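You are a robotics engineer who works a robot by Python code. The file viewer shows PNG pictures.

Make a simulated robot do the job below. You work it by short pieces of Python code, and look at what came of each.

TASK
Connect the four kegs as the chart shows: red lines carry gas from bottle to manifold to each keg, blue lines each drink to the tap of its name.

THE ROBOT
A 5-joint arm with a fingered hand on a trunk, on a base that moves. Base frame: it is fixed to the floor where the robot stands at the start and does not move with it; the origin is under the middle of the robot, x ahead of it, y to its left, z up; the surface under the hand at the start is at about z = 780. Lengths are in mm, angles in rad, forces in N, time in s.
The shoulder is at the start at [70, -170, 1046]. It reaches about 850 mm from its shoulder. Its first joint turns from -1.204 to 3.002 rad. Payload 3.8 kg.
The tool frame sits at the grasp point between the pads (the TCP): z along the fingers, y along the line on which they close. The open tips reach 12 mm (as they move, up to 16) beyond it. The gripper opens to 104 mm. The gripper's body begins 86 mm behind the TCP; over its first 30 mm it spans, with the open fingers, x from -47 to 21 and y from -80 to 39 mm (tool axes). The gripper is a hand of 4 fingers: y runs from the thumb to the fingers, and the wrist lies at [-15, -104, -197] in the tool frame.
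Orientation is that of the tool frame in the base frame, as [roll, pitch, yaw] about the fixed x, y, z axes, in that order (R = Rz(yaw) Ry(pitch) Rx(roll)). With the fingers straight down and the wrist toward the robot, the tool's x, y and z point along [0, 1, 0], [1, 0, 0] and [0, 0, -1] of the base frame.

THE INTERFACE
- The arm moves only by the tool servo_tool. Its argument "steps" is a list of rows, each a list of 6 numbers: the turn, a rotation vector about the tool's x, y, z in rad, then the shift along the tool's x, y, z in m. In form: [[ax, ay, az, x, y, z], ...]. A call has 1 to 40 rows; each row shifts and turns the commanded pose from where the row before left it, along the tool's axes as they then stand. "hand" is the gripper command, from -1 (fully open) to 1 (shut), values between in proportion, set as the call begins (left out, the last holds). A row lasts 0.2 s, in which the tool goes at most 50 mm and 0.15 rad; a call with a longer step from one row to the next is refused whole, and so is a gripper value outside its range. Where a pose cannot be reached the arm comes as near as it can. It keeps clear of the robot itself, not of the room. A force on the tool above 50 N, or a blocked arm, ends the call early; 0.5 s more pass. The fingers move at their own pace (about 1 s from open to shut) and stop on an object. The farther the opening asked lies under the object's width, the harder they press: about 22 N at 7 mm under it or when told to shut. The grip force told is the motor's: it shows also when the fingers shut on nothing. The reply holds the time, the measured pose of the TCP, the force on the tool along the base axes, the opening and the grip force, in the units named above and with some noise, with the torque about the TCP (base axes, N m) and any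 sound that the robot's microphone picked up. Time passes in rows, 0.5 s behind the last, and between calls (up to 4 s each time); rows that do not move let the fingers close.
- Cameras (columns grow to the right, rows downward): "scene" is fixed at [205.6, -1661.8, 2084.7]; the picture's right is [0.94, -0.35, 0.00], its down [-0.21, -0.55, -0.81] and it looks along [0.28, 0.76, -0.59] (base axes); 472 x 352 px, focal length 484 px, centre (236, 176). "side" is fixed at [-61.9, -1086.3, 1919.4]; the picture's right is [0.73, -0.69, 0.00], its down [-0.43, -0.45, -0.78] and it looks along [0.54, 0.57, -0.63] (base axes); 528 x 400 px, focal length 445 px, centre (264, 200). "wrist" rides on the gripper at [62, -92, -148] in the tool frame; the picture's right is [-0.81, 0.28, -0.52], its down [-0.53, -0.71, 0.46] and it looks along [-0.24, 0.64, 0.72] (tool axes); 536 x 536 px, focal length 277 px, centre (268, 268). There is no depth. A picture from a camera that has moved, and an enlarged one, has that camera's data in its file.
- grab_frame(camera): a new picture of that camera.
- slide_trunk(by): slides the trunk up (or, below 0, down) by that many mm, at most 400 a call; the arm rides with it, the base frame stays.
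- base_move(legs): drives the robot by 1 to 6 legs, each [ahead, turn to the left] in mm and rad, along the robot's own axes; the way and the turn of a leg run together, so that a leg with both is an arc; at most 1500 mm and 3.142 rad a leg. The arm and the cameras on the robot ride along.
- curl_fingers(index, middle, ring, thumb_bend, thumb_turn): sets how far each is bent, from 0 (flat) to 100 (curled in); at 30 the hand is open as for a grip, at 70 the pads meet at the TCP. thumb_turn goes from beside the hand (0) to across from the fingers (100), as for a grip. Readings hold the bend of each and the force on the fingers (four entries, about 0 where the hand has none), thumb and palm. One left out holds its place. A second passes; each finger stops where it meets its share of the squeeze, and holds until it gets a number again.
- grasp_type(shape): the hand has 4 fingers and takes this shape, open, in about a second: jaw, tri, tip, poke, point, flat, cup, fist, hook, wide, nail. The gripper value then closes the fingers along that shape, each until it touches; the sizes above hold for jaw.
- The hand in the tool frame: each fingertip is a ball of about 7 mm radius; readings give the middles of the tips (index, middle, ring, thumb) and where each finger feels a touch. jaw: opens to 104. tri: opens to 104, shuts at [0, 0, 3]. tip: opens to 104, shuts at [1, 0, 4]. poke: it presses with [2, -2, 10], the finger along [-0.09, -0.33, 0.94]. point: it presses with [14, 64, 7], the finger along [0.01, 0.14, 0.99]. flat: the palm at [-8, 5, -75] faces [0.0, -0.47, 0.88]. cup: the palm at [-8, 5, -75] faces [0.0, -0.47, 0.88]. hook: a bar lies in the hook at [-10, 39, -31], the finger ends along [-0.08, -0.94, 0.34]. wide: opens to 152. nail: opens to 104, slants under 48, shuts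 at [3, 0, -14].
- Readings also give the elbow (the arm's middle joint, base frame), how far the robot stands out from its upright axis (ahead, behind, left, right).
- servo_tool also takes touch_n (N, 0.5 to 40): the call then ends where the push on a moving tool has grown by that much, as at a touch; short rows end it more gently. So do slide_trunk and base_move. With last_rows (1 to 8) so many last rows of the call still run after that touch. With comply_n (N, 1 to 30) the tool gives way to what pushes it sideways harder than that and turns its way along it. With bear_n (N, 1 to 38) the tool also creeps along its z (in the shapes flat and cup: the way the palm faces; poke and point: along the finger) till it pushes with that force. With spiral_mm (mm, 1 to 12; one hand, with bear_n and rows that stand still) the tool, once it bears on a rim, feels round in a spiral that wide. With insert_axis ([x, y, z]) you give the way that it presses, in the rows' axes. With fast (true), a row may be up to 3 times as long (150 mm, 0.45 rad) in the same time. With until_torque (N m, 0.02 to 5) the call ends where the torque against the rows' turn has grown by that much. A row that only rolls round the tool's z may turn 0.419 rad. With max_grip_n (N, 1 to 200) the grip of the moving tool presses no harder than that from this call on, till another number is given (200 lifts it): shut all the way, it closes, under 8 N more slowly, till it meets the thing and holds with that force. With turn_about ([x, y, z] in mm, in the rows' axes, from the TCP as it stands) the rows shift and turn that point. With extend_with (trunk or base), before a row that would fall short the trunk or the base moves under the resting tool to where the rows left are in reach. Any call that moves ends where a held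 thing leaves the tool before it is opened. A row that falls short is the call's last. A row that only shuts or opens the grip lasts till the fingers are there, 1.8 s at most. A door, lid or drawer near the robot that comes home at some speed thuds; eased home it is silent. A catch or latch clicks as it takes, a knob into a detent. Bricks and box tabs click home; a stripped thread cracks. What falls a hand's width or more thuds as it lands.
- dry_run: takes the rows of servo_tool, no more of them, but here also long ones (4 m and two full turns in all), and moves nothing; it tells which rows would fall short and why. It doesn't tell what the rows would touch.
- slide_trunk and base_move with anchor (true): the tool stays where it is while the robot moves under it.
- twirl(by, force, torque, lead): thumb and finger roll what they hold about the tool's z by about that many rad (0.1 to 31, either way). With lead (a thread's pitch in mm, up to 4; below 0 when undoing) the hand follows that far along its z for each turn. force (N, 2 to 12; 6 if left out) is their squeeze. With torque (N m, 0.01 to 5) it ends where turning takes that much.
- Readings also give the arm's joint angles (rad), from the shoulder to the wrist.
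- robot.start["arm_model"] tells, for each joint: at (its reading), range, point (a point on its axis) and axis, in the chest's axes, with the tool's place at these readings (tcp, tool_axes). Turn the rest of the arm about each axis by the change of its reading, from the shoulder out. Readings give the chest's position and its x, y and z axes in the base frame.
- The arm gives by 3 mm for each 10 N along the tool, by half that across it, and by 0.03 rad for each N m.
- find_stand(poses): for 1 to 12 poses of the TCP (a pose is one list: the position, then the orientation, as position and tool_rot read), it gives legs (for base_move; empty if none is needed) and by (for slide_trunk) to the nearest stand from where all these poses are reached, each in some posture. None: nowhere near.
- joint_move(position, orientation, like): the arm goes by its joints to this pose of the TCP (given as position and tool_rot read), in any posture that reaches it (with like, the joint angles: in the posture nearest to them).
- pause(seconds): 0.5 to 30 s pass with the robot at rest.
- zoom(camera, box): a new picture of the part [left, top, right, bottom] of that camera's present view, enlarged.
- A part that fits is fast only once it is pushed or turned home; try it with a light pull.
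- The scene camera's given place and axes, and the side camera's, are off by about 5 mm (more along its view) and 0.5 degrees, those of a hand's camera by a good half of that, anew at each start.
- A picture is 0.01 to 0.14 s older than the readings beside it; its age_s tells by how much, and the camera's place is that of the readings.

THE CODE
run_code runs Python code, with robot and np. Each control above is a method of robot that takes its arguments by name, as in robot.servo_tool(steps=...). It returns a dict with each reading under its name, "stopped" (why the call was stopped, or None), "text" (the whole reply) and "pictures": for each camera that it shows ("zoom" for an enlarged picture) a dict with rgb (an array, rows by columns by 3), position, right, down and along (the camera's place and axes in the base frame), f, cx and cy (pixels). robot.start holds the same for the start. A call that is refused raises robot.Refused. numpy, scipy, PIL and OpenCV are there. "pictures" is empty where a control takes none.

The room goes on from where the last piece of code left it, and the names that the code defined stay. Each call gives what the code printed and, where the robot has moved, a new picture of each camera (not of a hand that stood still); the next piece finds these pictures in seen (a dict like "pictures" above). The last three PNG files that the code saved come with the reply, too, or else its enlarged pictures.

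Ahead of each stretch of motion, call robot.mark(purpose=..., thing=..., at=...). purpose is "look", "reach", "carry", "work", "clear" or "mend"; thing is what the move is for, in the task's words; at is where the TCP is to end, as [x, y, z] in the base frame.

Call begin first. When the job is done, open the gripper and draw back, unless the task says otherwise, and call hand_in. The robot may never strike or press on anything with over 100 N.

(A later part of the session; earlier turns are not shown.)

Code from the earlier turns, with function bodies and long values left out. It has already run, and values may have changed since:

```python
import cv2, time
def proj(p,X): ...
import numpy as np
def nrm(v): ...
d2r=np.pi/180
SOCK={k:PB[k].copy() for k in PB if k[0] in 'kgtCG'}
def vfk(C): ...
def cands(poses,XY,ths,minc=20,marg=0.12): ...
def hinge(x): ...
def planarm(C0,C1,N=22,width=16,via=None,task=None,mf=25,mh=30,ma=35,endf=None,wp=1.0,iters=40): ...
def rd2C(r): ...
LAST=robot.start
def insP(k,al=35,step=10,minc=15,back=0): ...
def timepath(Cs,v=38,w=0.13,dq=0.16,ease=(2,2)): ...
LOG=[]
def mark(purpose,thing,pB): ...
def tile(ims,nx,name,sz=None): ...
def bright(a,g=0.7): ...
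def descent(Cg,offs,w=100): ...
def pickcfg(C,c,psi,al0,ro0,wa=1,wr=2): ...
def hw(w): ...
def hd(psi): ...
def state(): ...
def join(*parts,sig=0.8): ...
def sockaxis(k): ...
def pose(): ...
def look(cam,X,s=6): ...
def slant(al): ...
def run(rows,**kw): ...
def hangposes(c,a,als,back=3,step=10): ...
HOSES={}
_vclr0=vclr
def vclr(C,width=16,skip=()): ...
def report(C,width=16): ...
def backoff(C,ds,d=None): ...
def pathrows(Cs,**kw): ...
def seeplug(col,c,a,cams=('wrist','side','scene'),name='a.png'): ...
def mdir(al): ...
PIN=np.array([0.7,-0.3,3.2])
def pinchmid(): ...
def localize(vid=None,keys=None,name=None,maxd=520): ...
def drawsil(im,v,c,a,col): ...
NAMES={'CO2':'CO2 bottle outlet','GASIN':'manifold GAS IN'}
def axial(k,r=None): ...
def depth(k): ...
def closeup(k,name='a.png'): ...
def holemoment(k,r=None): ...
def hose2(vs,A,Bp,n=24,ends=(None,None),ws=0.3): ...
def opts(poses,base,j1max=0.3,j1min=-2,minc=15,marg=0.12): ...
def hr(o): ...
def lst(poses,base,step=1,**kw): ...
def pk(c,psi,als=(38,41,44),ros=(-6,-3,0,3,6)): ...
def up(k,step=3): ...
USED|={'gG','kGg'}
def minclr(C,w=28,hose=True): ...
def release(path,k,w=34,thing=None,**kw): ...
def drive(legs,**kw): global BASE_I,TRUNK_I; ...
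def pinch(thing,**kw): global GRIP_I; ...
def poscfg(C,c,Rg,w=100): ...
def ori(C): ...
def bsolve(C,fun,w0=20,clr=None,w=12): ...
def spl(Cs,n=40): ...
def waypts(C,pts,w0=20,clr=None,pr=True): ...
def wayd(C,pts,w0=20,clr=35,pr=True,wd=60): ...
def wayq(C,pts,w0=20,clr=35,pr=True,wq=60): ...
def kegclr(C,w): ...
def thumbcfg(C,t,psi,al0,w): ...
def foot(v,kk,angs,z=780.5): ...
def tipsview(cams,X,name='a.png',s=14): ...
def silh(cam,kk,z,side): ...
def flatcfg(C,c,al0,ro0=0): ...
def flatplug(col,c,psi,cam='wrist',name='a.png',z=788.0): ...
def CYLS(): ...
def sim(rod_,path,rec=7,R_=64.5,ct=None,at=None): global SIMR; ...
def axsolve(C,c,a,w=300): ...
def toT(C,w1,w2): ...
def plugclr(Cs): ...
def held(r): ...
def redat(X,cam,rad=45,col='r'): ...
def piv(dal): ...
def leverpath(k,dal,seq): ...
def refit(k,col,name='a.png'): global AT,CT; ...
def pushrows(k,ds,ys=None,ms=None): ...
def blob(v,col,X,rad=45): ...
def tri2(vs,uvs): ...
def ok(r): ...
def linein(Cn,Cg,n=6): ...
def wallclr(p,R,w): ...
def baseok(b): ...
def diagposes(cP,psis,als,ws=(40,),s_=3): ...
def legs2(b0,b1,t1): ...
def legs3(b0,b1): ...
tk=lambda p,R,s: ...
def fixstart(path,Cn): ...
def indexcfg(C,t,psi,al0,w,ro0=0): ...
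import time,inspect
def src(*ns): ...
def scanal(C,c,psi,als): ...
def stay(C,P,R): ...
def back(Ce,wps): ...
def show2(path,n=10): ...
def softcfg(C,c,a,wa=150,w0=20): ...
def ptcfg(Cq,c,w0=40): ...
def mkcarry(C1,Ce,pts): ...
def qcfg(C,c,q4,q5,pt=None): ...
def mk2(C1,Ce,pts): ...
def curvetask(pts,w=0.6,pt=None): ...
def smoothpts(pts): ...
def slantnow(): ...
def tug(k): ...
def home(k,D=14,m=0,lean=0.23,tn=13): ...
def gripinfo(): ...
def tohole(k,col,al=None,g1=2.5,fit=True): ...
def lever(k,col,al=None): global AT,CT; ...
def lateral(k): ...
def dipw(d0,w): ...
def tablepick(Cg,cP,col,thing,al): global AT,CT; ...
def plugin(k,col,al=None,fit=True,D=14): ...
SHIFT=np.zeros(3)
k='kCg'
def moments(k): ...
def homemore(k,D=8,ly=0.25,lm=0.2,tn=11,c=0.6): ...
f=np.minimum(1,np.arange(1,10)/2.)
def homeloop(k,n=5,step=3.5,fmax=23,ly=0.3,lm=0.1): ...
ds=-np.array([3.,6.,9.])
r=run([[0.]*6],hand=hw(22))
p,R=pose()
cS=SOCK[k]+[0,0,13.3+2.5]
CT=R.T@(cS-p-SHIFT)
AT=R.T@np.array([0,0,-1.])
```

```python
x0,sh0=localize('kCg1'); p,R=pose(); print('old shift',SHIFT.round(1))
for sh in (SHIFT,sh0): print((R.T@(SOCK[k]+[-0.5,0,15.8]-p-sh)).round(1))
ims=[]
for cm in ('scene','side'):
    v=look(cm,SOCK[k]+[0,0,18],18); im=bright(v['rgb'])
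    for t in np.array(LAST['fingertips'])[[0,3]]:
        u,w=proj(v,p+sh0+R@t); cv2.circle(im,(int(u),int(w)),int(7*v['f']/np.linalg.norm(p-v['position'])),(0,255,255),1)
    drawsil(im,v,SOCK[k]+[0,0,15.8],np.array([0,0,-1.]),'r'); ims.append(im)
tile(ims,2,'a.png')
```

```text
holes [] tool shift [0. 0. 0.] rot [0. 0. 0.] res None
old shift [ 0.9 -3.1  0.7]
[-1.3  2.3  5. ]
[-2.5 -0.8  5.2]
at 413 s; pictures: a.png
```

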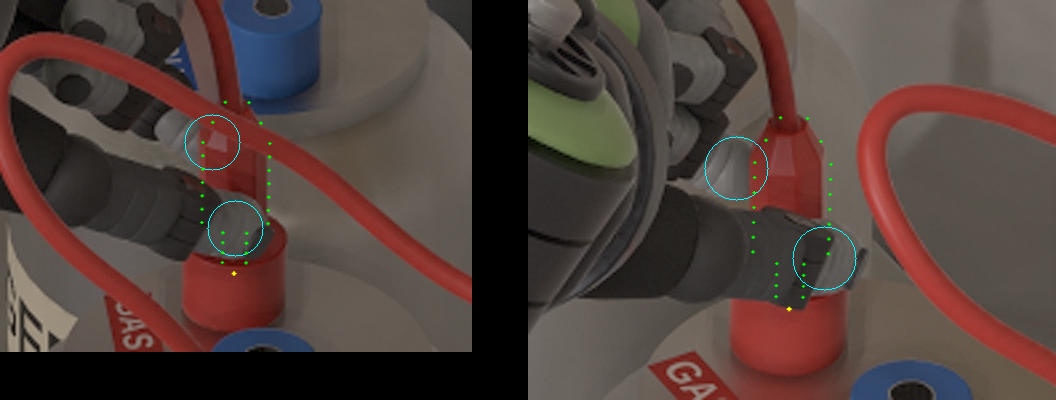

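```python
SHIFT=np.array([1.3,-2.4,1.0]); p,R=pose(); a=sockaxis(k); CT=R.T@(SOCK[k]+[-0.5,0,15.8]-p-SHIFT); AT=R.T@a; print(CT.round(1))
al=slantnow(); ctT=PIN+4.5*AT-0.8*mdir(al)+[0,0.2,0]; d=R@(CT-ctT); m=np.cross(a,R[:,1]); print(d.round(1))
r=run(pushrows(k,np.array([0.5,1])*(d@a),np.array([0.5,1])*(d@R[:,1]),np.array([0.5,1])*(d@m)))
r=pinch(''); CT=ctT; refit(k,'r',name='a0.png'); print(holemoment(k),r['fingertips'][0],r['fingertips'][3])
mark('work','press the plug into the '+NAMES[k],pose()[0]+3*a)
ds=np.array([1.75,3.5,5.25,7,8.75]); r=run(pushrows(k,ds,-0.3*ds,0*ds)); print('heard',r.get('heard'),holemoment(k))
if r.get('heard')=='snap': tug(k); USED.add(k)
closeup(k)
```

```text
[-0.9  1.6  4.9]
[3.  1.8 4.8]
t 413.5 stop None | p [ 843.5   -3.  1010.1] F [-1.  -0.3 -0.5] T [0.02, 0.0, -0.02] w 23.4 gf 0.0 | base [126.7 119.5] 45.39 h 1452.1 q [-0.489  1.114  1.29   0.274 -0.014] | model err [-1.1 -0.5 -0.7] [0.002 0.001 0.002]
    {"joints allow a turn about the tool's z of": [0.0, 0.0]}
t 415.0 stop None | p [ 844.    -3.1 1010.8] F [ 1.3 -0.7  1.5] T [0.01, 0.0, -0.01] w 10.6 gf 22.0 | base [126.9 119.6] 45.39 h 1452.1 q [-0.49   1.117  1.29   0.278 -0.01 ] | model err [-1.  -1.1 -1. ] [-0.    -0.001  0.001]
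    {'mean force': [-0.16, 0.36, 0.02], 'touch': [[0.4, 11.2, 4.1], None, None, [0.4, -4.6, 3.1]], "joints allow a turn about the tool's z of": [0.0, 0.0]}
in hand [ 2.7  0.  -1.4] slant 39.8 yaw 0.3 score 0.76 tip - hole [-4.1 -3.3 -8. ] axis [ 0.045  0.023 -0.999]
push 0.0 side(y) 0.3 side(m) -0.2 | moment about m 2 about y -4 [-0.4, 14.5, 4.3] [0.0, -9.7, 2.8]
t 416.3 stop None | p [ 844.3   -1.9 1007.9] F [-0.1  1.4 13.3] T [0.11, -0.04, 0.02] w 10.5 gf 21.9 | base [122.4 118.2] 45.38 h 1452.4 q [-0.466  1.089  1.286  0.25  -0.017] | model err [1.7 0.8 0.4] [ 0.    -0.004  0.001]
    {'touch': [[0.2, 10.9, 4.0], None, None, [-2.2, -4.2, 1.3]], "joints allow a turn about the tool's z of": [0.0, 0.0]}
heard None push 13.3 side(y) 1.8 side(m) -0.1 | moment about m 47 about y 3
at 416 s; pictures: scene, wrist, side, a0.png, a.png
```

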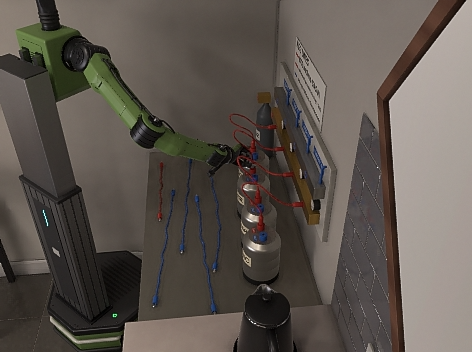

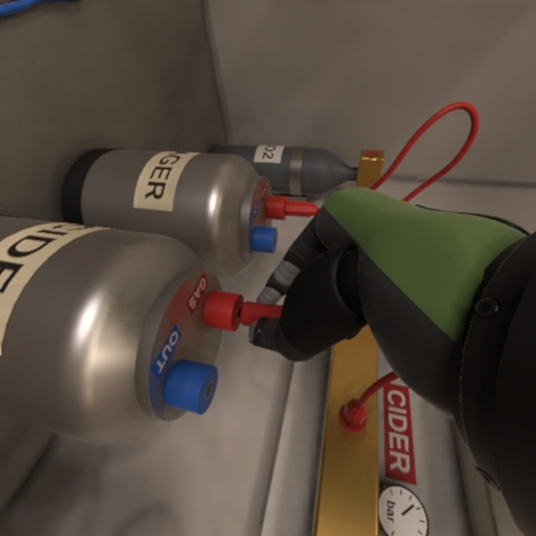

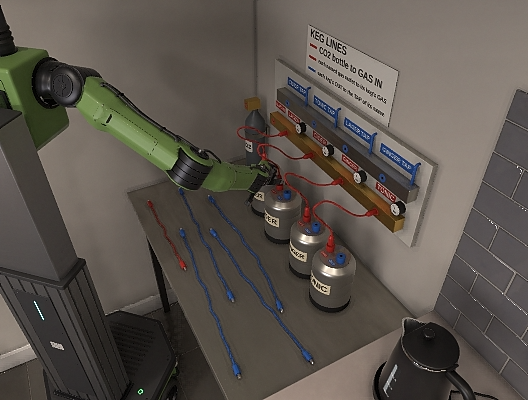

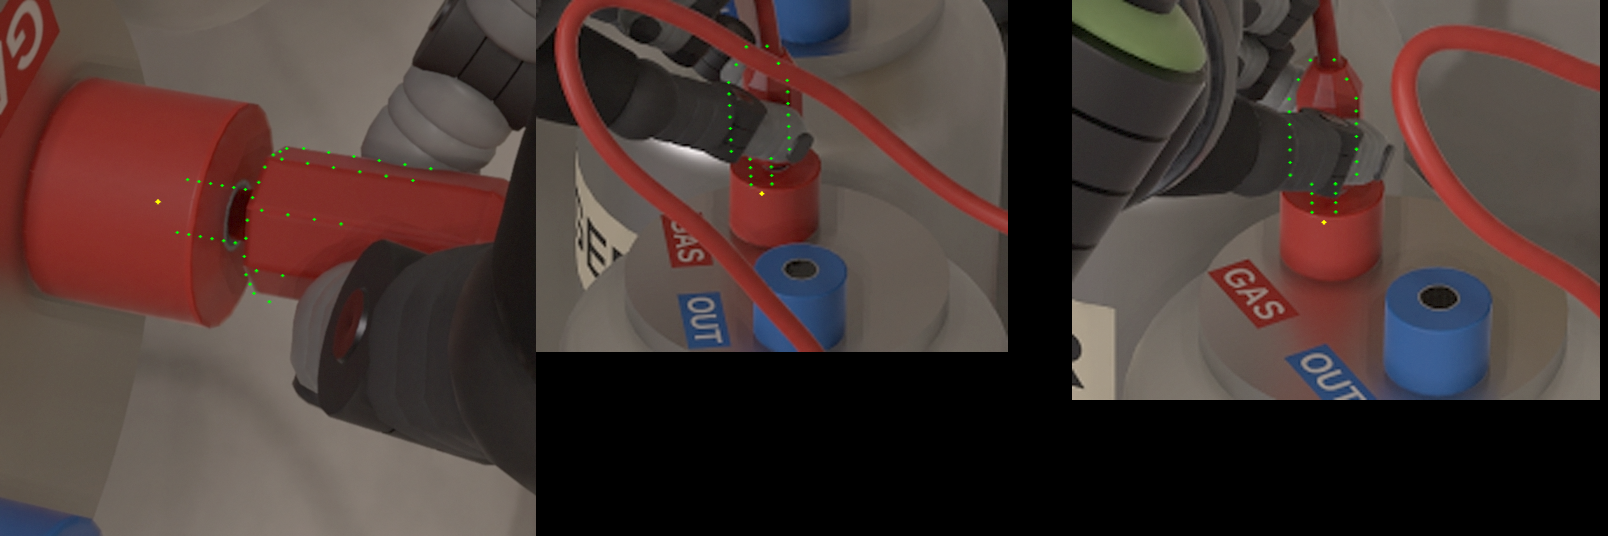

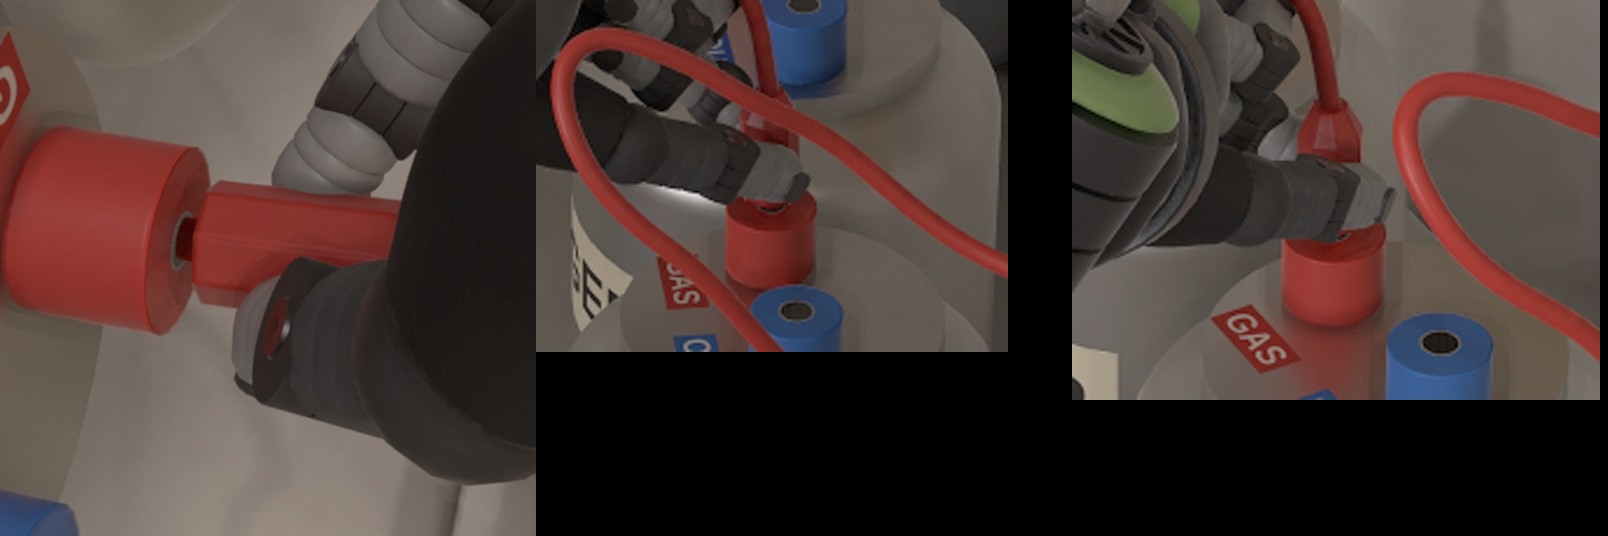

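```python
p,R=pose(); CT=PIN+3*slant(40); AT=R.T@sockaxis(k)
ds=np.array([0.5,1.5,3,4.5]); r=run(pushrows(k,ds,np.array([-1.5,-3,-4,-4.8]),np.array([0.5,1,1.3,1.5]))); print('heard',r.get('heard'),holemoment(k),r['fingertips'][0],r['fingertips'][3])
if r.get('heard')=='snap': tug(k); USED.add(k)
closeup(k)
```

```text
t 417.3 stop None | p [ 844.5   -3.7 1005.6] F [-0.3  3.2 14.8] T [0.15, -0.04, 0.04] w 11.1 gf 21.6 | base [121.8 120.1] 45.42 h 1451.2 q [-0.454  1.072  1.274  0.241 -0.026] | model err [ 1.4 -0.4  3.7] [-0.002 -0.004  0.001]
    {'touch': [[-0.7, 12.4, 4.4], None, None, [-1.0, -3.7, 2.3]], "joints allow a turn about the tool's z of": [0.0, 0.0], 'heard': 'snap'}
heard snap push 14.8 side(y) 3.6 side(m) -0.4 | moment about m 16 about y -1 [0.1, 15.8, 3.6] [-1.4, -8.4, 1.9]
t 418.8 stop None | p [ 846.1   -6.7 1007.9] F [ 0.7  5.2 -0.8] T [-0.02, -0.02, 0.02] w 10.6 gf 22.5 | base [127.3 119. ] 45.4 h 1450.9 q [-0.487  1.112  1.272  0.297 -0.007] | model err [ 0.3 -0.6 -0.9] [-0.001  0.003 -0.001]
    {'touch': [[-0.4, 11.5, 4.3], None, None, [2.1, -2.8, 2.0]], "joints allow a turn about the tool's z of": [0.0, 0.0]}
pull 0.8 depth 14.3 None
at 419 s; pictures: scene, wrist, side, a.png
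```

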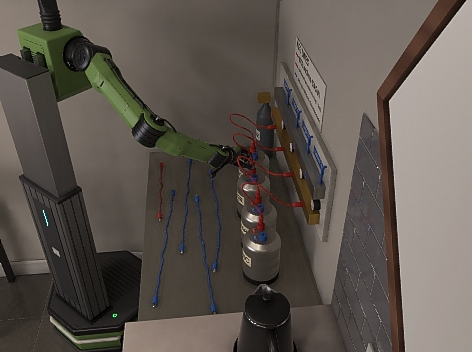

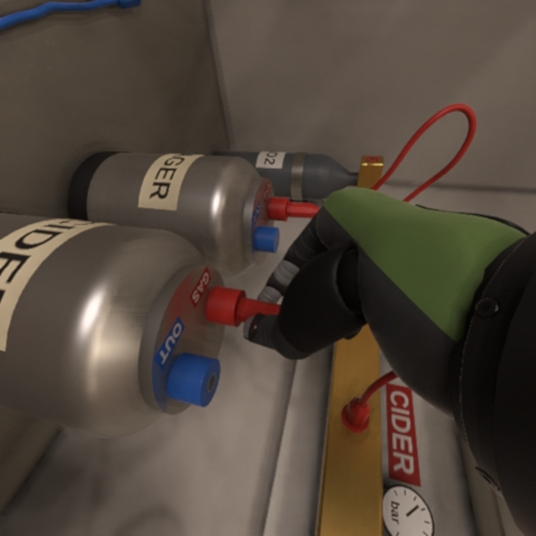

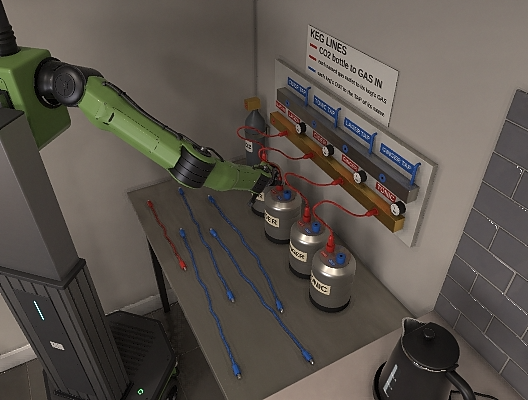

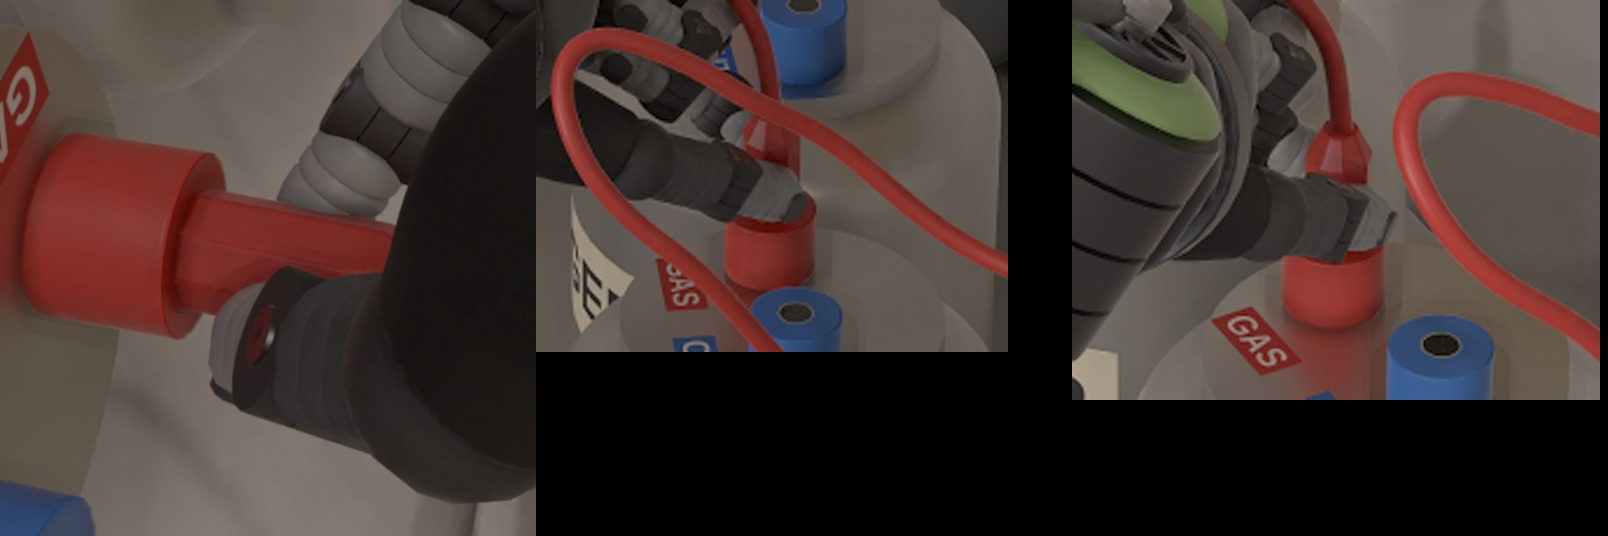

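```python
r=run(pushrows(k,np.array([-1.3,-2.6]),np.array([1.8,3.5]))); print('pull %.1f'%axial(k),holemoment(k)); closeup(k,'b.png')
SHIFT=np.zeros(3)
cP,aP=seeplug('r',[463,363,788],hd(90*d2r),cams=('side','scene'))
cR,aR=seeplug('r',[464,-10,788],hd(-90*d2r),cams=('side','scene'),name=None)
Cn=state()
PK=pk((463,359,789),90,als=(41,44),ros=(0,3))
G=[(x,y) for x in (0,40,80,126) for y in (0,60,119)]
for xy in G:
    s='%s '%(xy,)
    for th in (30,40,50,60,70,80):
        bb=np.r_[xy,th*d2r]
        if not baseok(bb): continue
        o1=opts(PK,bb,j1max=0.5,j1min=-0.8); o2=opts(up('GASIN',5),bb,j1max=0.5)
        o2=[o for o in o2 if o[1][7]<-1]
        s+='| %d: %s / %s '%(th,hr(o1),hr(o2))
    print(s)
```

```text
t 419.8 stop None | p [ 845.6   -5.6 1009.4] F [ 2.4  2.6 -5.4] T [-0.07, 0.05, 0.02] w 10.6 gf 22.1 | base [129.2 118.8] 45.38 h 1454.1 q [-0.489  1.11   1.279  0.288 -0.014] | model err [-0.8 -0.  -1.6] [0.001 0.002 0.002]
    {'touch': [[-0.3, 11.3, 3.7], None, None, [2.1, -3.9, 1.9]], "joints allow a turn about the tool's z of": [0.0, 0.0]}
pull 5.4 push -5.4 side(y) 2.4 side(m) 2.5 | moment about m -102 about y 74
plug at [463.3 362.5 789. ] axis [-0.001  0.997  0.073] heading 90.1 dip -4.2 mask fit [463.3 364.6 789.6]
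plug at [462.6 -13.  790.1] axis [ 0.011 -0.998 -0.068] heading -89.4 dip 3.9 mask fit [462.6 -13.2 790.1]
(0, 0) | 30: - / - | 40: - / - | 50: - / - | 60: 1:1004-1004 / - | 70: - / - | 80: 1:1116-1116 / - 
(0, 60) | 30: - / - | 40: - / - | 50: 1:1009-1009 / - | 60: 4:1079-1130 / - | 70: 3:1106-1139 / - | 80: - / - 
(0, 119) | 30: 2:1196-1214 / - | 40: 1:1061-1061 / - | 50: 4:1135-1257 / - | 60: 2:1146-1163 / - | 70: - / - | 80: - / - 
(40, 0) | 30: - / - | 40: - / - | 50: - / - | 60: - / - | 70: - / - | 80: - / - 
(40, 60) | 30: 1:1458-1458 / - | 40: - / - | 50: - / - | 60: - / - | 70: - / - | 80: - / - 
(40, 119) | 30: - / - | 40: 2:1192-1304 / - | 50: - / - | 60: - / - | 70: - / - | 80: - / - 
(80, 0) | 30: - / - | 40: - / - | 50: - / - | 60: - / - | 70: - / - | 80: - / - 
(80, 60) | 30: 1:1463-1463 / - | 40: - / - | 50: - / - | 60: - / - | 70: - / - | 80: - / - 
(80, 119) | 30: - / - | 40: 1:1328-1328 / - | 50: - / - | 60: - / - | 70: - / - | 80: - / - 
(126, 0) | 30: - / - | 40: - / - | 50: - / - | 60: - / - | 70: - / - | 80: - / - 
(126, 60) | 30: - / - | 40: - / - | 50: - / - | 60: - / - | 70: - / - | 80: - / - 
(126, 119) | 30: - / - | 40: - / - | 50: - / - | 60: - / - | 70: - / - | 80: - / 2:1355-1447
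at 420 s; pictures: scene, wrist, side, b.png, a.png
```

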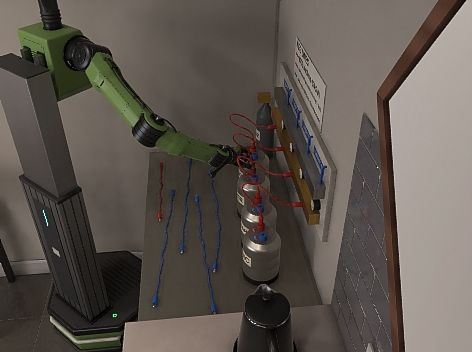

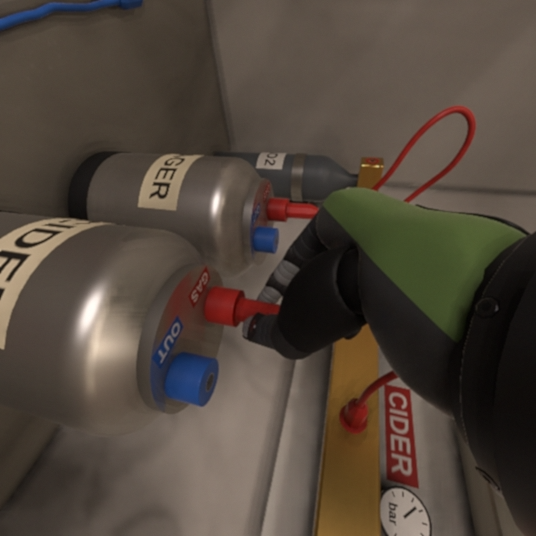

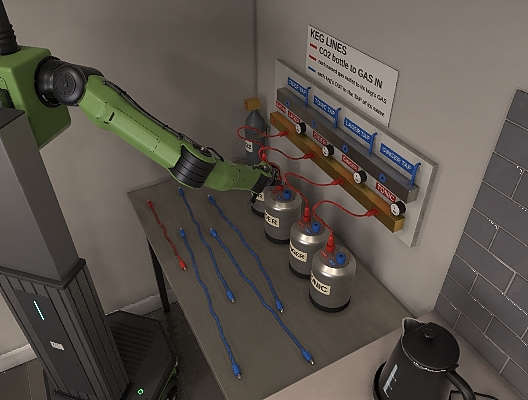

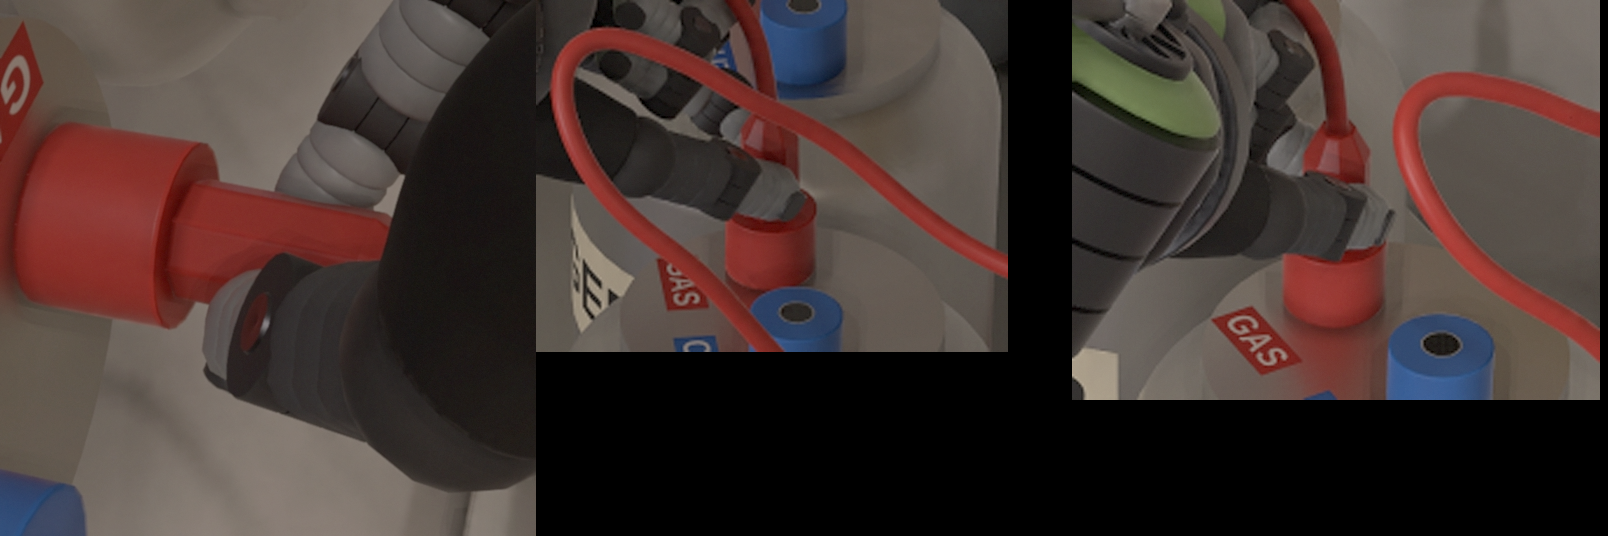

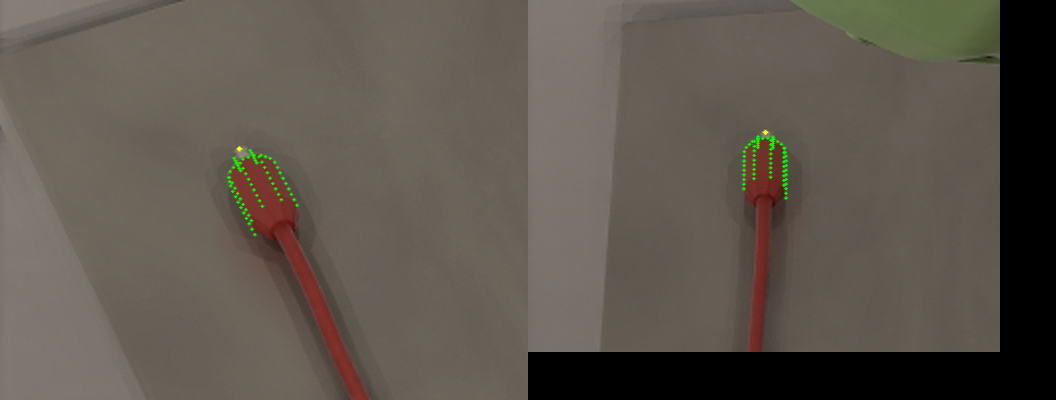

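```python
cP=np.array([463.3,364,788]); aP=hd(90*d2r)
PK=pk((463.3,360,789.3),90,als=(38,41,44,47),ros=(-4,-2,0,2,4,6))
for th in (25,30,35,40,45):
    print('== R1L heading',th); lst(PK,np.r_[Cn[:2],th*d2r],j1max=1.0)
for th in (66,72,78,84,90):
    print('== GASIN heading',th); lst([P_ for P_ in insP('GASIN',33,5,10) if -40<=P_[0]<=30],np.r_[Cn[:2],th*d2r],j1max=1.0)
```

```text
== R1L heading 25
== R1L heading 30
   (41, -4) 1479 [-0.06 -0.26  0.77  0.24  0.6 ] arm 100 hand 42 fing -0 hose 394
== R1L heading 35
   (44, -4) 1452 [-0.17 -0.23  1.01  0.16  0.69] arm 93 hand 38 fing -0 hose 394
   (44, -2) 1475 [-0.1  -0.21  0.86  0.22  0.74] arm 95 hand 37 fing 0 hose 393
== R1L heading 40
   (44, 6) 1336 [-0.38 -0.25  1.75 -0.5   0.8 ] arm 104 hand 34 fing -0 hose 388
   (44, 6) 1453 [-0.2  -0.17  1.15 -0.08  0.89] arm 104 hand 34 fing -0 hose 388
   (47, -4) 1366 [-0.37 -0.24  1.52 -0.11  0.75] arm 85 hand 34 fing -0 hose 395
   (47, -2) 1396 [-0.32 -0.21  1.39 -0.05  0.8 ] arm 88 hand 33 fing 0 hose 393
   (47, 0) 1440 [-0.22 -0.17  1.14  0.07  0.86] arm 90 hand 32 fing 1 hose 392
== R1L heading 45
== GASIN heading 66
== GASIN heading 72
   5 1438 [ 0.49  0.91  0.88 -1.62  2.49] arm 104 hand 47 fing 7 hose 50
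== GASIN heading 78
   -5 1403 [ 0.41  1.02  0.88 -1.73  2.45] arm 76 hand 46 fing 7 hose 60
   0 1479 [ 0.43  0.94  0.68 -1.5   2.54] arm 90 hand 46 fing 7 hose 55
== GASIN heading 84
   -15 1384 [ 0.31  1.11  0.8  -1.76  2.42] arm 52 hand 49 fing 7 hose 66
   -10 1447 [ 0.34  1.03  0.65 -1.58  2.51] arm 63 hand 47 fing 7 hose 64
== GASIN heading 90
   -30 1312 [ 0.15  1.25  0.79 -1.88  2.3 ] arm 24 hand 39 fing 7 hose 74
   -25 1370 [ 0.2   1.17  0.68 -1.76  2.39] arm 32 hand 46 fing 7 hose 71
   -20 1417 [ 0.25  1.11  0.57 -1.63  2.46] arm 41 hand 51 fing 7 hose 69
   -15 1456 [ 0.3   1.06  0.44 -1.49  2.51] arm 52 hand 49 fing 7 hose 66
at 420 s; pictures: none, as the robot has not moved
```

```python
for th in (42,40,38,36):
    Cg,al,ro,e,ey=pickcfg(np.r_[Cn[:2],th*d2r,Cn[3],-0.2,-0.17,1.1,0.05,0.87],np.r_[(cP-4*aP)[:2],789.8],90*d2r,43,1,wa=1,wr=1.5); print(th,Cg[4:].round(2),'al %.1f ro %.1f'%(al,ro),report(Cg,28))
    c_=vclr(Cg,14)['fing'][0]; print('     ',np.sort(c_)[:8].round(),np.argsort(c_)[:8])
vs=[look(cm,np.array([850,-10,1080.]),4) for cm in ('side','scene')]; tile([bright(v['rgb']) for v in vs],2,'b.png')
```

```text
42 [-0.21 -0.14  1.09  0.09  0.94] al 48.1 ro 2.4 fing 1@0 hand 30@0 arm 97@0 body 223@0 self 76@0 cam 90@0 hose 391@0 jlim 0.26
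      [ 1.  2.  2.  3.  5.  8.  9. 12.] [ 6 17 28 18 19 27  5 16]
40 [-0.2  -0.17  1.1   0.06  0.88] al 46.3 ro 1.8 fing 1@0 hand 33@0 arm 100@0 body 225@0 self 72@0 cam 90@0 hose 391@0 jlim 0.23
      [ 1.  2.  4.  5.  6.  8. 10. 13.] [ 6 28 17 18 19 27  5 26]
38 [-0.19 -0.19  1.1   0.03  0.81] al 44.7 ro 1.3 fing 1@0 hand 35@0 arm 104@0 body 228@0 self 69@0 cam 90@0 hose 390@0 jlim 0.21
      [ 1.  2.  5.  6.  7.  8. 10. 13.] [ 6 28 17 18 19 27  5 26]
36 [-0.19 -0.21  1.1   0.01  0.75] al 43.3 ro 1.0 fing 1@0 hand 38@0 arm 107@0 body 230@0 self 66@0 cam 90@0 hose 390@0 jlim 0.19
      [ 2.  2.  7.  8.  8.  8. 11. 13.] [ 6 28 17 18 27 19  5 26]
at 420 s; pictures: b.png
```

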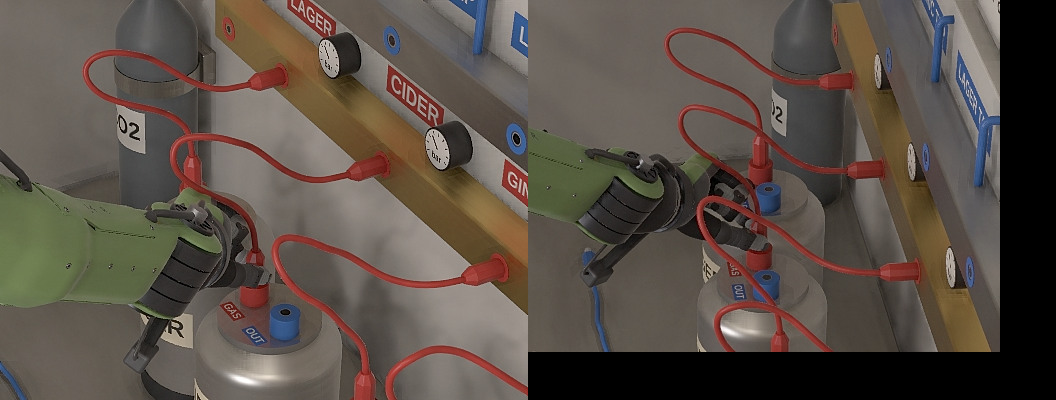

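```python
A=np.array([(350,174),(320,177),(290,170),(260,155),(235,142),(205,136),(183,143),(175,162),(188,183),(215,198),(245,218),(256,250.)])
Bq=np.array([(848,170),(820,168),(790,158),(765,138),(735,118),(705,106),(686,110),(682,126),(697,148),(725,167),(748,190),(758,215.)])-[528,0]
H=hose2(vs,A,Bq,n=26,ends=(SOCK['gC'],SOCK['kCg'])); print(H[::3].round()); HOSES['R2']=H
Cn=state(); bN=np.r_[Cn[:2],37.5*d2r]
Cg,al,ro,e,ey=pickcfg(np.r_[bN,Cn[3],-0.2,-0.17,1.1,0.05,0.87],np.r_[(cP-4*aP)[:2],789.8],90*d2r,43,1,wa=1,wr=1.5)
Ch=descent(Cg,[np.array([0,-6,14]),np.array([0,-14,34])])[-1]; print(ori(Ch),Ch[4:].round(2),report(Ch,28))
Ca=np.r_[Cn[:4],Ch[4:]]; print(vfk(Ca)[0].round(),report(Ca,28))
p,R=pose(); dback=nrm(np.r_[-R[:2,2],0]); bo=backoff(Cn,[12,30,60,85],d=dback+[0,0,-0.03]); print(report(bo,32))
mid=planarm(bo[-1],Ca,width=30,mo=45,task=lambda p,R,s:np.c_[1.0*hinge(835+40*np.sin(np.pi*s)-p[:,2]),1.0*hinge(p[:,0]-735-hinge(0.2-s)*400)])[0]
p1=join(Cn,bo,mid[1:]); print(report(p1[16:],30),len(timepath(p1,dq=0.14))); print(vfk(p1)[0][::7].round())
```

```text
[[ 964.  -16. 1084.]
 [ 915.  -16. 1088.]
 [ 874.  -25. 1109.]
 [ 837.   -4. 1131.]
 [ 796.   -4. 1154.]
 [ 778.    2. 1129.]
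 [ 806.    5. 1090.]
 [ 837.   -4. 1054.]
 [ 846.   -3. 1007.]]
psi 89 al 44 ro 1 [-0.29 -0.21  1.34 -0.11  0.78] fing 35@0 hand 71@0 arm 139@0 body 228@0 self 54@0 cam 90@0 hose 367@0 jlim 0.19
[[430. 387. 826.]] fing 35@0 hand 71@0 arm 141@0 body 219@0 self 54@0 cam 90@0 hose 403@0 jlim 0.19
fing 25@2 hand 83@0 arm 165@3 body 219@0 self 248@0 cam 90@0 hose 3@0 jlim 0.44
fing 35@65 hand 71@65 arm 139@58 body 219@0 self 54@65 cam 90@0 hose 56@0 jlim 0.19 23
[[ 843.   -6. 1008.]
 [ 800.   -7. 1006.]
 [ 760.   -2. 1001.]
 [ 726.   29.  983.]
 [ 695.   67.  964.]
 [ 664.  106.  945.]
 [ 634.  146.  926.]
 [ 603.  186.  909.]
 [ 571.  227.  891.]
 [ 537.  270.  873.]
 [ 499.  315.  855.]
 [ 457.  361.  836.]]
at 420 s; pictures: none, as the robot has not moved
```

```python
r=release(p1,'kCg',w=29,dq=0.14)
if ok(r):
    mark('reach','the CO2 line\'s plug',vfk(Cg)[0][0])
    r=drive([[0,bN[2]-state()[2]]])
    c_,a_=flatplug('r',cP,90,'wrist',name='a.png')
vs=[look(cm,np.array([850,-10,1080.]),4) for cm in ('side','scene')]; tile([bright(v['rgb']) for v in vs],2,'b.png')
```

```text
NOT RUN would fall short: row 20, 21, 22, 23 (row 20: the arm would meet the robot's body; short by 29.0 mm and 0.105 rad; no clear posture reaches the last pose from here; with extend_with the robot looks for a place from which the rows are in reach)
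fingertips at the last pose, as now bent (base frame): [[530.0, 267.0, 822.0], [506.0, 221.0, 863.0], [502.0, 204.0, 856.0], [506.0, 270.0, 826.0]]
at 420 s; pictures: scene, wrist, side, b.png
```

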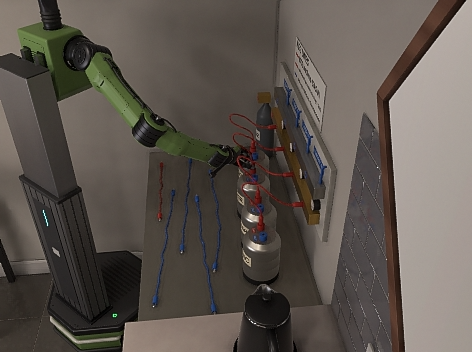

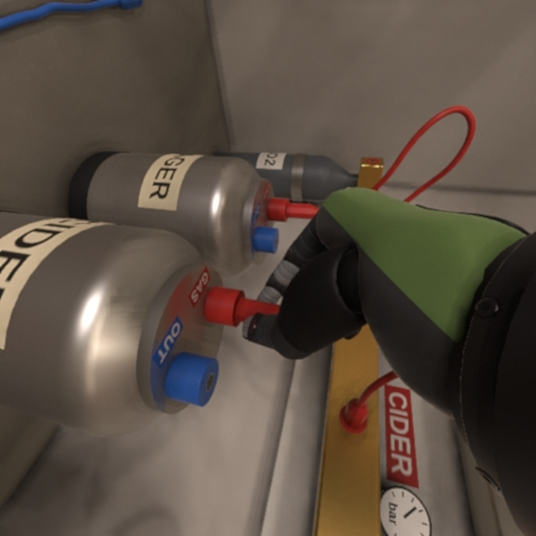

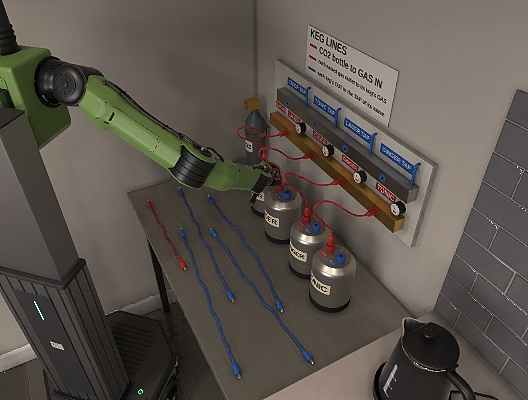

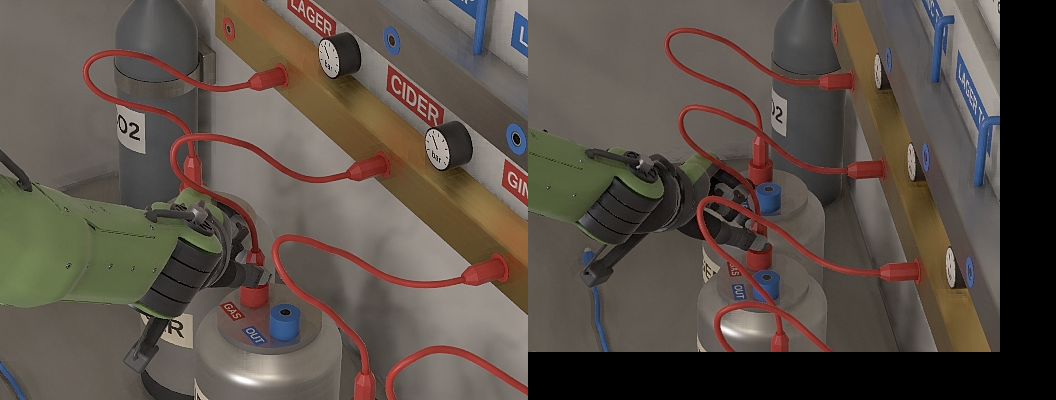

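```python
rows,Ct=pathrows(p1,dq=0.14); c_=vclr(Ct,28)['self'].reshape(len(Ct),-1).min(1); print(c_[-8:].round(),Ct[-8:,4:].round(2))
print(min(vclr(rd2C(r_),20)['self'].min() for r_ in LOG))
PK=pk((463.3,360,789.3),90,als=(39,42,45),ros=(-2,0,2,4))
for xy in [(x,y) for x in (-80,-40,0,40,80) for y in (0,60,119)]:
    s='%s '%(xy,)
    for th in (20,30,40,50,60,70,80):
        bb=np.r_[xy,th*d2r]
        if not baseok(bb): continue
        o1=[o for o in opts(PK,bb,j1max=0.5,j1min=-0.9) if vclr(o[1],28)['self'].min()>105]
        s+='| %d: %s '%(th,hr(o1))
    print(s)
```

```text
[126. 110.  95.  82.  70.  61.  56.  54.] [[-0.43  0.25  1.46  0.31  0.56]
 [-0.42  0.16  1.45  0.26  0.6 ]
 [-0.4   0.08  1.44  0.2   0.64]
 [-0.38  0.01  1.43  0.13  0.68]
 [-0.35 -0.07  1.41  0.06  0.71]
 [-0.33 -0.14  1.38 -0.02  0.75]
 [-0.31 -0.19  1.35 -0.08  0.77]
 [-0.29 -0.21  1.34 -0.11  0.78]]
141.48767591573545
(-80, 0) | 20: - | 30: - | 40: - | 50: 7:990-1325 | 60: 12:1114-1277 | 70: 11:1144-1272 | 80: 8:1135-1253 
(-80, 60) | 20: - | 30: - | 40: - | 50: 10:1158-1448 | 60: 17:1035-1466 | 70: 13:1080-1277 | 80: - 
(-80, 119) | 20: - | 30: - | 40: - | 50: 9:987-1475 | 60: 12:1163-1457 | 70: - | 80: - 
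(-40, 0) | 20: - | 30: - | 40: - | 50: - | 60: 12:992-1167 | 70: 10:1099-1206 | 80: 5:1120-1209 
(-40, 60) | 20: - | 30: - | 40: - | 50: 12:1048-1466 | 60: 12:1120-1235 | 70: 12:1087-1216 | 80: - 
(-40, 119) | 20: - | 30: - | 40: - | 50: 8:1180-1382 | 60: 12:1115-1268 | 70: - | 80: - 
(0, 0) | 20: - | 30: - | 40: - | 50: - | 60: 2:1010-1039 | 70: 3:1122-1140 | 80: 4:1093-1149 
(0, 60) | 20: - | 30: - | 40: - | 50: 1:1090-1090 | 60: 8:1073-1146 | 70: 6:1101-1164 | 80: - 
(0, 119) | 20: - | 30: - | 40: - | 50: 11:1098-1352 | 60: 7:1126-1190 | 70: - | 80: - 
(40, 0) | 20: - | 30: - | 40: - | 50: - | 60: - | 70: - | 80: 2:1111-1127 
(40, 60) | 20: - | 30: - | 40: - | 50: - | 60: - | 70: - | 80: - 
(40, 119) | 20: - | 30: - | 40: - | 50: 1:1137-1137 | 60: - | 70: - | 80: - 
(80, 0) | 20: - | 30: - | 40: - | 50: - | 60: - | 70: - | 80: - 
(80, 60) | 20: - | 30: - | 40: - | 50: - | 60: - | 70: - | 80: - 
(80, 119) | 20: - | 30: - | 40: - | 50: - | 60: - | 70: - | 80: -
at 420 s; pictures: none, as the robot has not moved
```

```python
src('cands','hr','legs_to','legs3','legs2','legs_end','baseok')
def table(poses,XY,ths,flt=lambda C:True,minc=15):
    XY=[xy for xy in XY]; out={}
    L,Cs,K=cands(poses,XY,[t*d2r for t in ths],minc=minc,marg=0.14)
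    Cs=np.array(Cs)
    if not len(Cs): return out
    se=np.concatenate([_vclr0(Cs[i:i+500],24)['self'].reshape(len(Cs[i:i+500]),-1).min(1) for i in range(0,len(Cs),500)])
    for l,C,s in zip(L,Cs,se):
        if s>100 and flt(C) and baseok(C[:3]): out.setdefault((round(C[0]),round(C[1]),round(C[2]/d2r)),[]).append((l,C))
    return out
def showtable(T,XY,ths):
    for xy in XY:
        s=''
        for t in ths:
            o=T.get((xy[0],xy[1],t)); s+='%4d:%-10s'%(t,'%d-%d'%(min(c[3] for l,c in o),max(c[3] for l,c in o)) if o else '')
        if any(T.get((xy[0],xy[1],t)) for t in ths): print('%-12s'%(xy,),s)
XY=[(x,y) for x in (-120,-60,0,60,126) for y in (-240,-150,-60,30,119)]; ths=(40,50,60,70,80,90,100)
t0=time.time(); T1=table(PK,XY,ths,lambda C:-0.9<C[4]<0.6); showtable(T1,XY,ths); print(time.time()-t0)
XY2=[(x,y) for x in (60,126,190) for y in (-60,30,119)]
T2=table([P_ for P_ in insP('GASIN',33,4,10) if -40<=P_[0]<=30],XY2,ths,lambda C:C[7]<-1); showtable(T2,XY2,ths)
```

```text
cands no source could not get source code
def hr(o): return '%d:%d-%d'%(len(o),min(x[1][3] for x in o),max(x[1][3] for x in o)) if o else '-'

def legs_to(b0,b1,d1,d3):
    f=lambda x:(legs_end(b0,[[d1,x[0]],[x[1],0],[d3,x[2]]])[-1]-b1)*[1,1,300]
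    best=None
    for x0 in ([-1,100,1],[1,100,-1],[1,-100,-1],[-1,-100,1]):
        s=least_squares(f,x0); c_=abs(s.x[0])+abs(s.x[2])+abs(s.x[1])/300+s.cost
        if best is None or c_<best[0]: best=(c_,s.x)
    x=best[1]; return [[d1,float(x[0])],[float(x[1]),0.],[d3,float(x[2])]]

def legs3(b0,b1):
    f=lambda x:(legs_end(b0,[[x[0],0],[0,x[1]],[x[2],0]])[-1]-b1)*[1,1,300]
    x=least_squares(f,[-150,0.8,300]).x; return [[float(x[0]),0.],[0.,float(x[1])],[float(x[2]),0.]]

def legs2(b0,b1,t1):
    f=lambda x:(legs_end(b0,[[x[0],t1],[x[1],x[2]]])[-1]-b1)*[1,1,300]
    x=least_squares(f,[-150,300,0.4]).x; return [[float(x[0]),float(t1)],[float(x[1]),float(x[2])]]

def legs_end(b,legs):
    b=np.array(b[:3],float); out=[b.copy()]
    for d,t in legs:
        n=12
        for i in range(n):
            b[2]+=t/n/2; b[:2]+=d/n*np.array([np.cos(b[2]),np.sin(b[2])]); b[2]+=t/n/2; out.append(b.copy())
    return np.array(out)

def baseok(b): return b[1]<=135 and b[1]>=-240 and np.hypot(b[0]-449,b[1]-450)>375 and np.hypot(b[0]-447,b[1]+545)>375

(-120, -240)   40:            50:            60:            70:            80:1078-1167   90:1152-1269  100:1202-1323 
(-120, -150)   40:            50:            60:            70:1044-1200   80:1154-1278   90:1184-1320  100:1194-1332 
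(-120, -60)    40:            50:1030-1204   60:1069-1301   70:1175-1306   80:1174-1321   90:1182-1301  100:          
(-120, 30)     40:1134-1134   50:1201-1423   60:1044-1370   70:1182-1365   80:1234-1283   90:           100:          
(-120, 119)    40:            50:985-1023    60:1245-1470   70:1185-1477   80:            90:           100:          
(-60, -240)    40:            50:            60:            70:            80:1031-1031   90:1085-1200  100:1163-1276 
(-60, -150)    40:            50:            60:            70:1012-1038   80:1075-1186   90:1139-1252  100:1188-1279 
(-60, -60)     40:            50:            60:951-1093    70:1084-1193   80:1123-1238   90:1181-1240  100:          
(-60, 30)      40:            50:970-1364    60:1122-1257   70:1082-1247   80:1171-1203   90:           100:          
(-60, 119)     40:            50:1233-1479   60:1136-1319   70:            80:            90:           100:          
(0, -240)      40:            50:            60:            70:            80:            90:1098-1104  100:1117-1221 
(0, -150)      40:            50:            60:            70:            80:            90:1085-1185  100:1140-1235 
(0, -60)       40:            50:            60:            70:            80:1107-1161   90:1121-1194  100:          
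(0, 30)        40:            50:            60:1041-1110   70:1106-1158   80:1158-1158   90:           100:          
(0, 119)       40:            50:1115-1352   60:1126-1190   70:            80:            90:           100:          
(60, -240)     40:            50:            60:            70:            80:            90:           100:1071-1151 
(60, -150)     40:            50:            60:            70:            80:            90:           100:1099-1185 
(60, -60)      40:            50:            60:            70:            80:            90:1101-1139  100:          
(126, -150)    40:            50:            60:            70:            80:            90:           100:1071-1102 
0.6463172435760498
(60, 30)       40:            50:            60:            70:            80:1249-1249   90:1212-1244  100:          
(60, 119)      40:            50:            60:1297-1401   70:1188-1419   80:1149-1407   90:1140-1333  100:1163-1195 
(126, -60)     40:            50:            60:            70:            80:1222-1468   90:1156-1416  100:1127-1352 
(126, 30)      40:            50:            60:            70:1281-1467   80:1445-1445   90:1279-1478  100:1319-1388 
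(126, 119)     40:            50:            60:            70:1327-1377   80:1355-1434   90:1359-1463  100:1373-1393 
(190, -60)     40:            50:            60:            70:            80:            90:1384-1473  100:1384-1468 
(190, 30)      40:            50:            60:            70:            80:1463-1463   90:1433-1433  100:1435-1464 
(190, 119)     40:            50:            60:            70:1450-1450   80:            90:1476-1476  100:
at 420 s; pictures: none, as the robot has not moved
```

```python
XY=[(x,y) for x in (-20,0,20,40) for y in (60,90,122)]; ths=(48,52,56,60,65,70,75,80)
print('R1L'); showtable(table(PK,XY,ths,lambda C:-0.9<C[4]<0.6),XY,ths)
GP=[P_ for P_ in insP('GASIN',33,3,10) if -40<=P_[0]<=30]
print('GASIN^'); showtable(table(GP,XY,ths,lambda C:C[7]<-0.8 and C[6]>0.35),XY,ths)
print('hang'); showtable(table(hangposes(np.array([790,255,808.]),nrm([0.1,0,-1]),(37,),back=4.5,step=4),XY,ths,lambda C:C[4]<0.5 and C[6]>0.35),XY,ths)
CP=[P_ for P_ in insP('CO2',36,4,10) if P_[0]>30]; print([x[0] for x in CP])
print('CO2>'); showtable(table(CP,XY,ths,lambda C:C[4]<0.6 and C[6]>0.35),XY,ths)
```

```text
R1L
(-20, 60)      48:989-1247    52:987-1216    56:1042-1200   60:1085-1191   65:1100-1196   70:1096-1189   75:1146-1170   80:          
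(-20, 90)      48:1051-1320   52:1073-1299   56:1104-1234   60:1102-1216   65:1102-1201   70:1125-1175   75:            80:          
(-20, 122)     48:1129-1372   52:1137-1331   56:1122-1256   60:1113-1226   65:1128-1186   70:            75:            80:          
(0, 60)        48:            52:1056-1122   56:1061-1143   60:1080-1146   65:1112-1153   70:1116-1164   75:1121-1154   80:          
(0, 90)        48:1075-1293   52:1079-1211   56:1106-1182   60:1109-1177   65:1128-1171   70:1155-1155   75:            80:          
(0, 122)       48:1099-1352   52:1112-1269   56:1123-1208   60:1143-1190   65:1162-1162   70:            75:            80:          
(20, 60)       48:            52:            56:            60:1094-1101   65:1127-1127   70:1139-1139   75:            80:          
(20, 90)       48:1103-1103   52:1103-1134   56:1118-1134   60:1127-1137   65:1143-1143   70:            75:            80:          
(20, 122)      48:1115-1328   52:1134-1196   56:1157-1164   60:1157-1157   65:            70:            75:            80:          
(40, 122)      48:1165-1165   52:            56:            60:            65:            70:            75:            80:          
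GASIN^
(40, 90)       48:            52:            56:            60:            65:            70:            75:            80:1244-1244 
(40, 122)      48:            52:            56:            60:            65:            70:1250-1299   75:1218-1274   80:1203-1265 
hang
(-20, 60)      48:1196-1196   52:797-1197    56:645-1300    60:757-1252    65:749-1323    70:1002-1318   75:1033-1330   80:1036-1332 
(-20, 90)      48:753-1251    52:651-1233    56:650-1215    60:756-1260    65:1012-1337   70:1035-1338   75:1033-1341   80:1044-1324 
(-20, 122)     48:801-1190    52:653-1266    56:698-1230    60:770-1352    65:1002-1346   70:1035-1348   75:1046-1332   80:1062-1313 
(0, 60)        48:1164-1164   52:821-1270    56:757-1241    60:725-1214    65:1028-1215   70:1010-1322   75:993-1343    80:1003-1346 
(0, 90)        48:769-1211    52:705-1200    56:729-1258    60:974-1214    65:1024-1325   70:998-1347    75:998-1354    80:1024-1337 
(0, 122)       48:658-1254    52:686-1225    56:724-1265    60:1021-1338   65:1011-1350   70:1003-1360   75:1024-1344   80:1056-1325 
(20, 60)       48:804-1247    52:728-1226    56:723-1362    60:977-1244    65:1043-1378   70:1013-1375   75:1011-1375   80:1037-1358 
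(20, 90)       48:798-1303    52:751-1253    56:761-1217    60:1028-1231   65:1023-1384   70:1008-1383   75:1024-1364   80:1060-1348 
(20, 122)      48:714-1216    52:716-1275    56:996-1216    60:1042-1178   65:1016-1390   70:1020-1368   75:1051-1371   80:1049-1336 
(40, 60)       48:803-1206    52:706-1379    56:760-1249    60:1024-1380   65:1037-1369   70:1014-1377   75:1020-1384   80:1054-1367 
(40, 90)       48:835-1246    52:723-1215    56:991-1252    60:1044-1384   65:1021-1384   70:1014-1389   75:1037-1391   80:1080-1372 
(40, 122)      48:695-1283    52:745-1227    56:1033-1403   60:1038-1390   65:1019-1393   70:1030-1396   75:1066-1379   80:1114-1360 
[np.int64(34), np.int64(38), np.int64(42), np.int64(46), np.int64(50), np.int64(54), np.int64(58), np.int64(62), np.int64(66), np.int64(70), np.int64(74), np.int64(78), np.int64(82), np.int64(86), np.int64(90), np.int64(94), np.int64(98), np.int64(102), np.int64(106), np.int64(110), np.int64(114), np.int64(118), np.int64(122), np.int64(126), np.int64(130), np.int64(134), np.int64(138), np.int64(142), np.int64(146), np.int64(150)]
CO2>
(0, 90)        48:            52:            56:            60:            65:            70:            75:1138-1153   80:1012-1222 
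(0, 122)       48:            52:            56:            60:            65:            70:1101-1158   75:1015-1224   80:947-1272  
(20, 60)       48:            52:            56:            60:            65:            70:1097-1141   75:1006-1215   80:941-1256  
(20, 90)       48:            52:            56:            60:            65:            70:1012-1202   75:949-1250    80:895-1286  
(20, 122)      48:            52:            56:            60:            65:1022-1212   70:961-1259    75:905-1295    80:858-1323  
(40, 60)       48:            52:            56:            60:            65:1032-1157   70:964-1221    75:908-1264    80:860-1299  
(40, 90)       48:            52:            56:            60:1102-1165   65:977-1199    70:921-1251    75:869-1290    80:826-1335  
(40, 122)      48:            52:            56:            60:990-1206    65:936-1258    70:884-1297    75:837-1329    80:797-1357
at 420 s; pictures: none, as the robot has not moved
```

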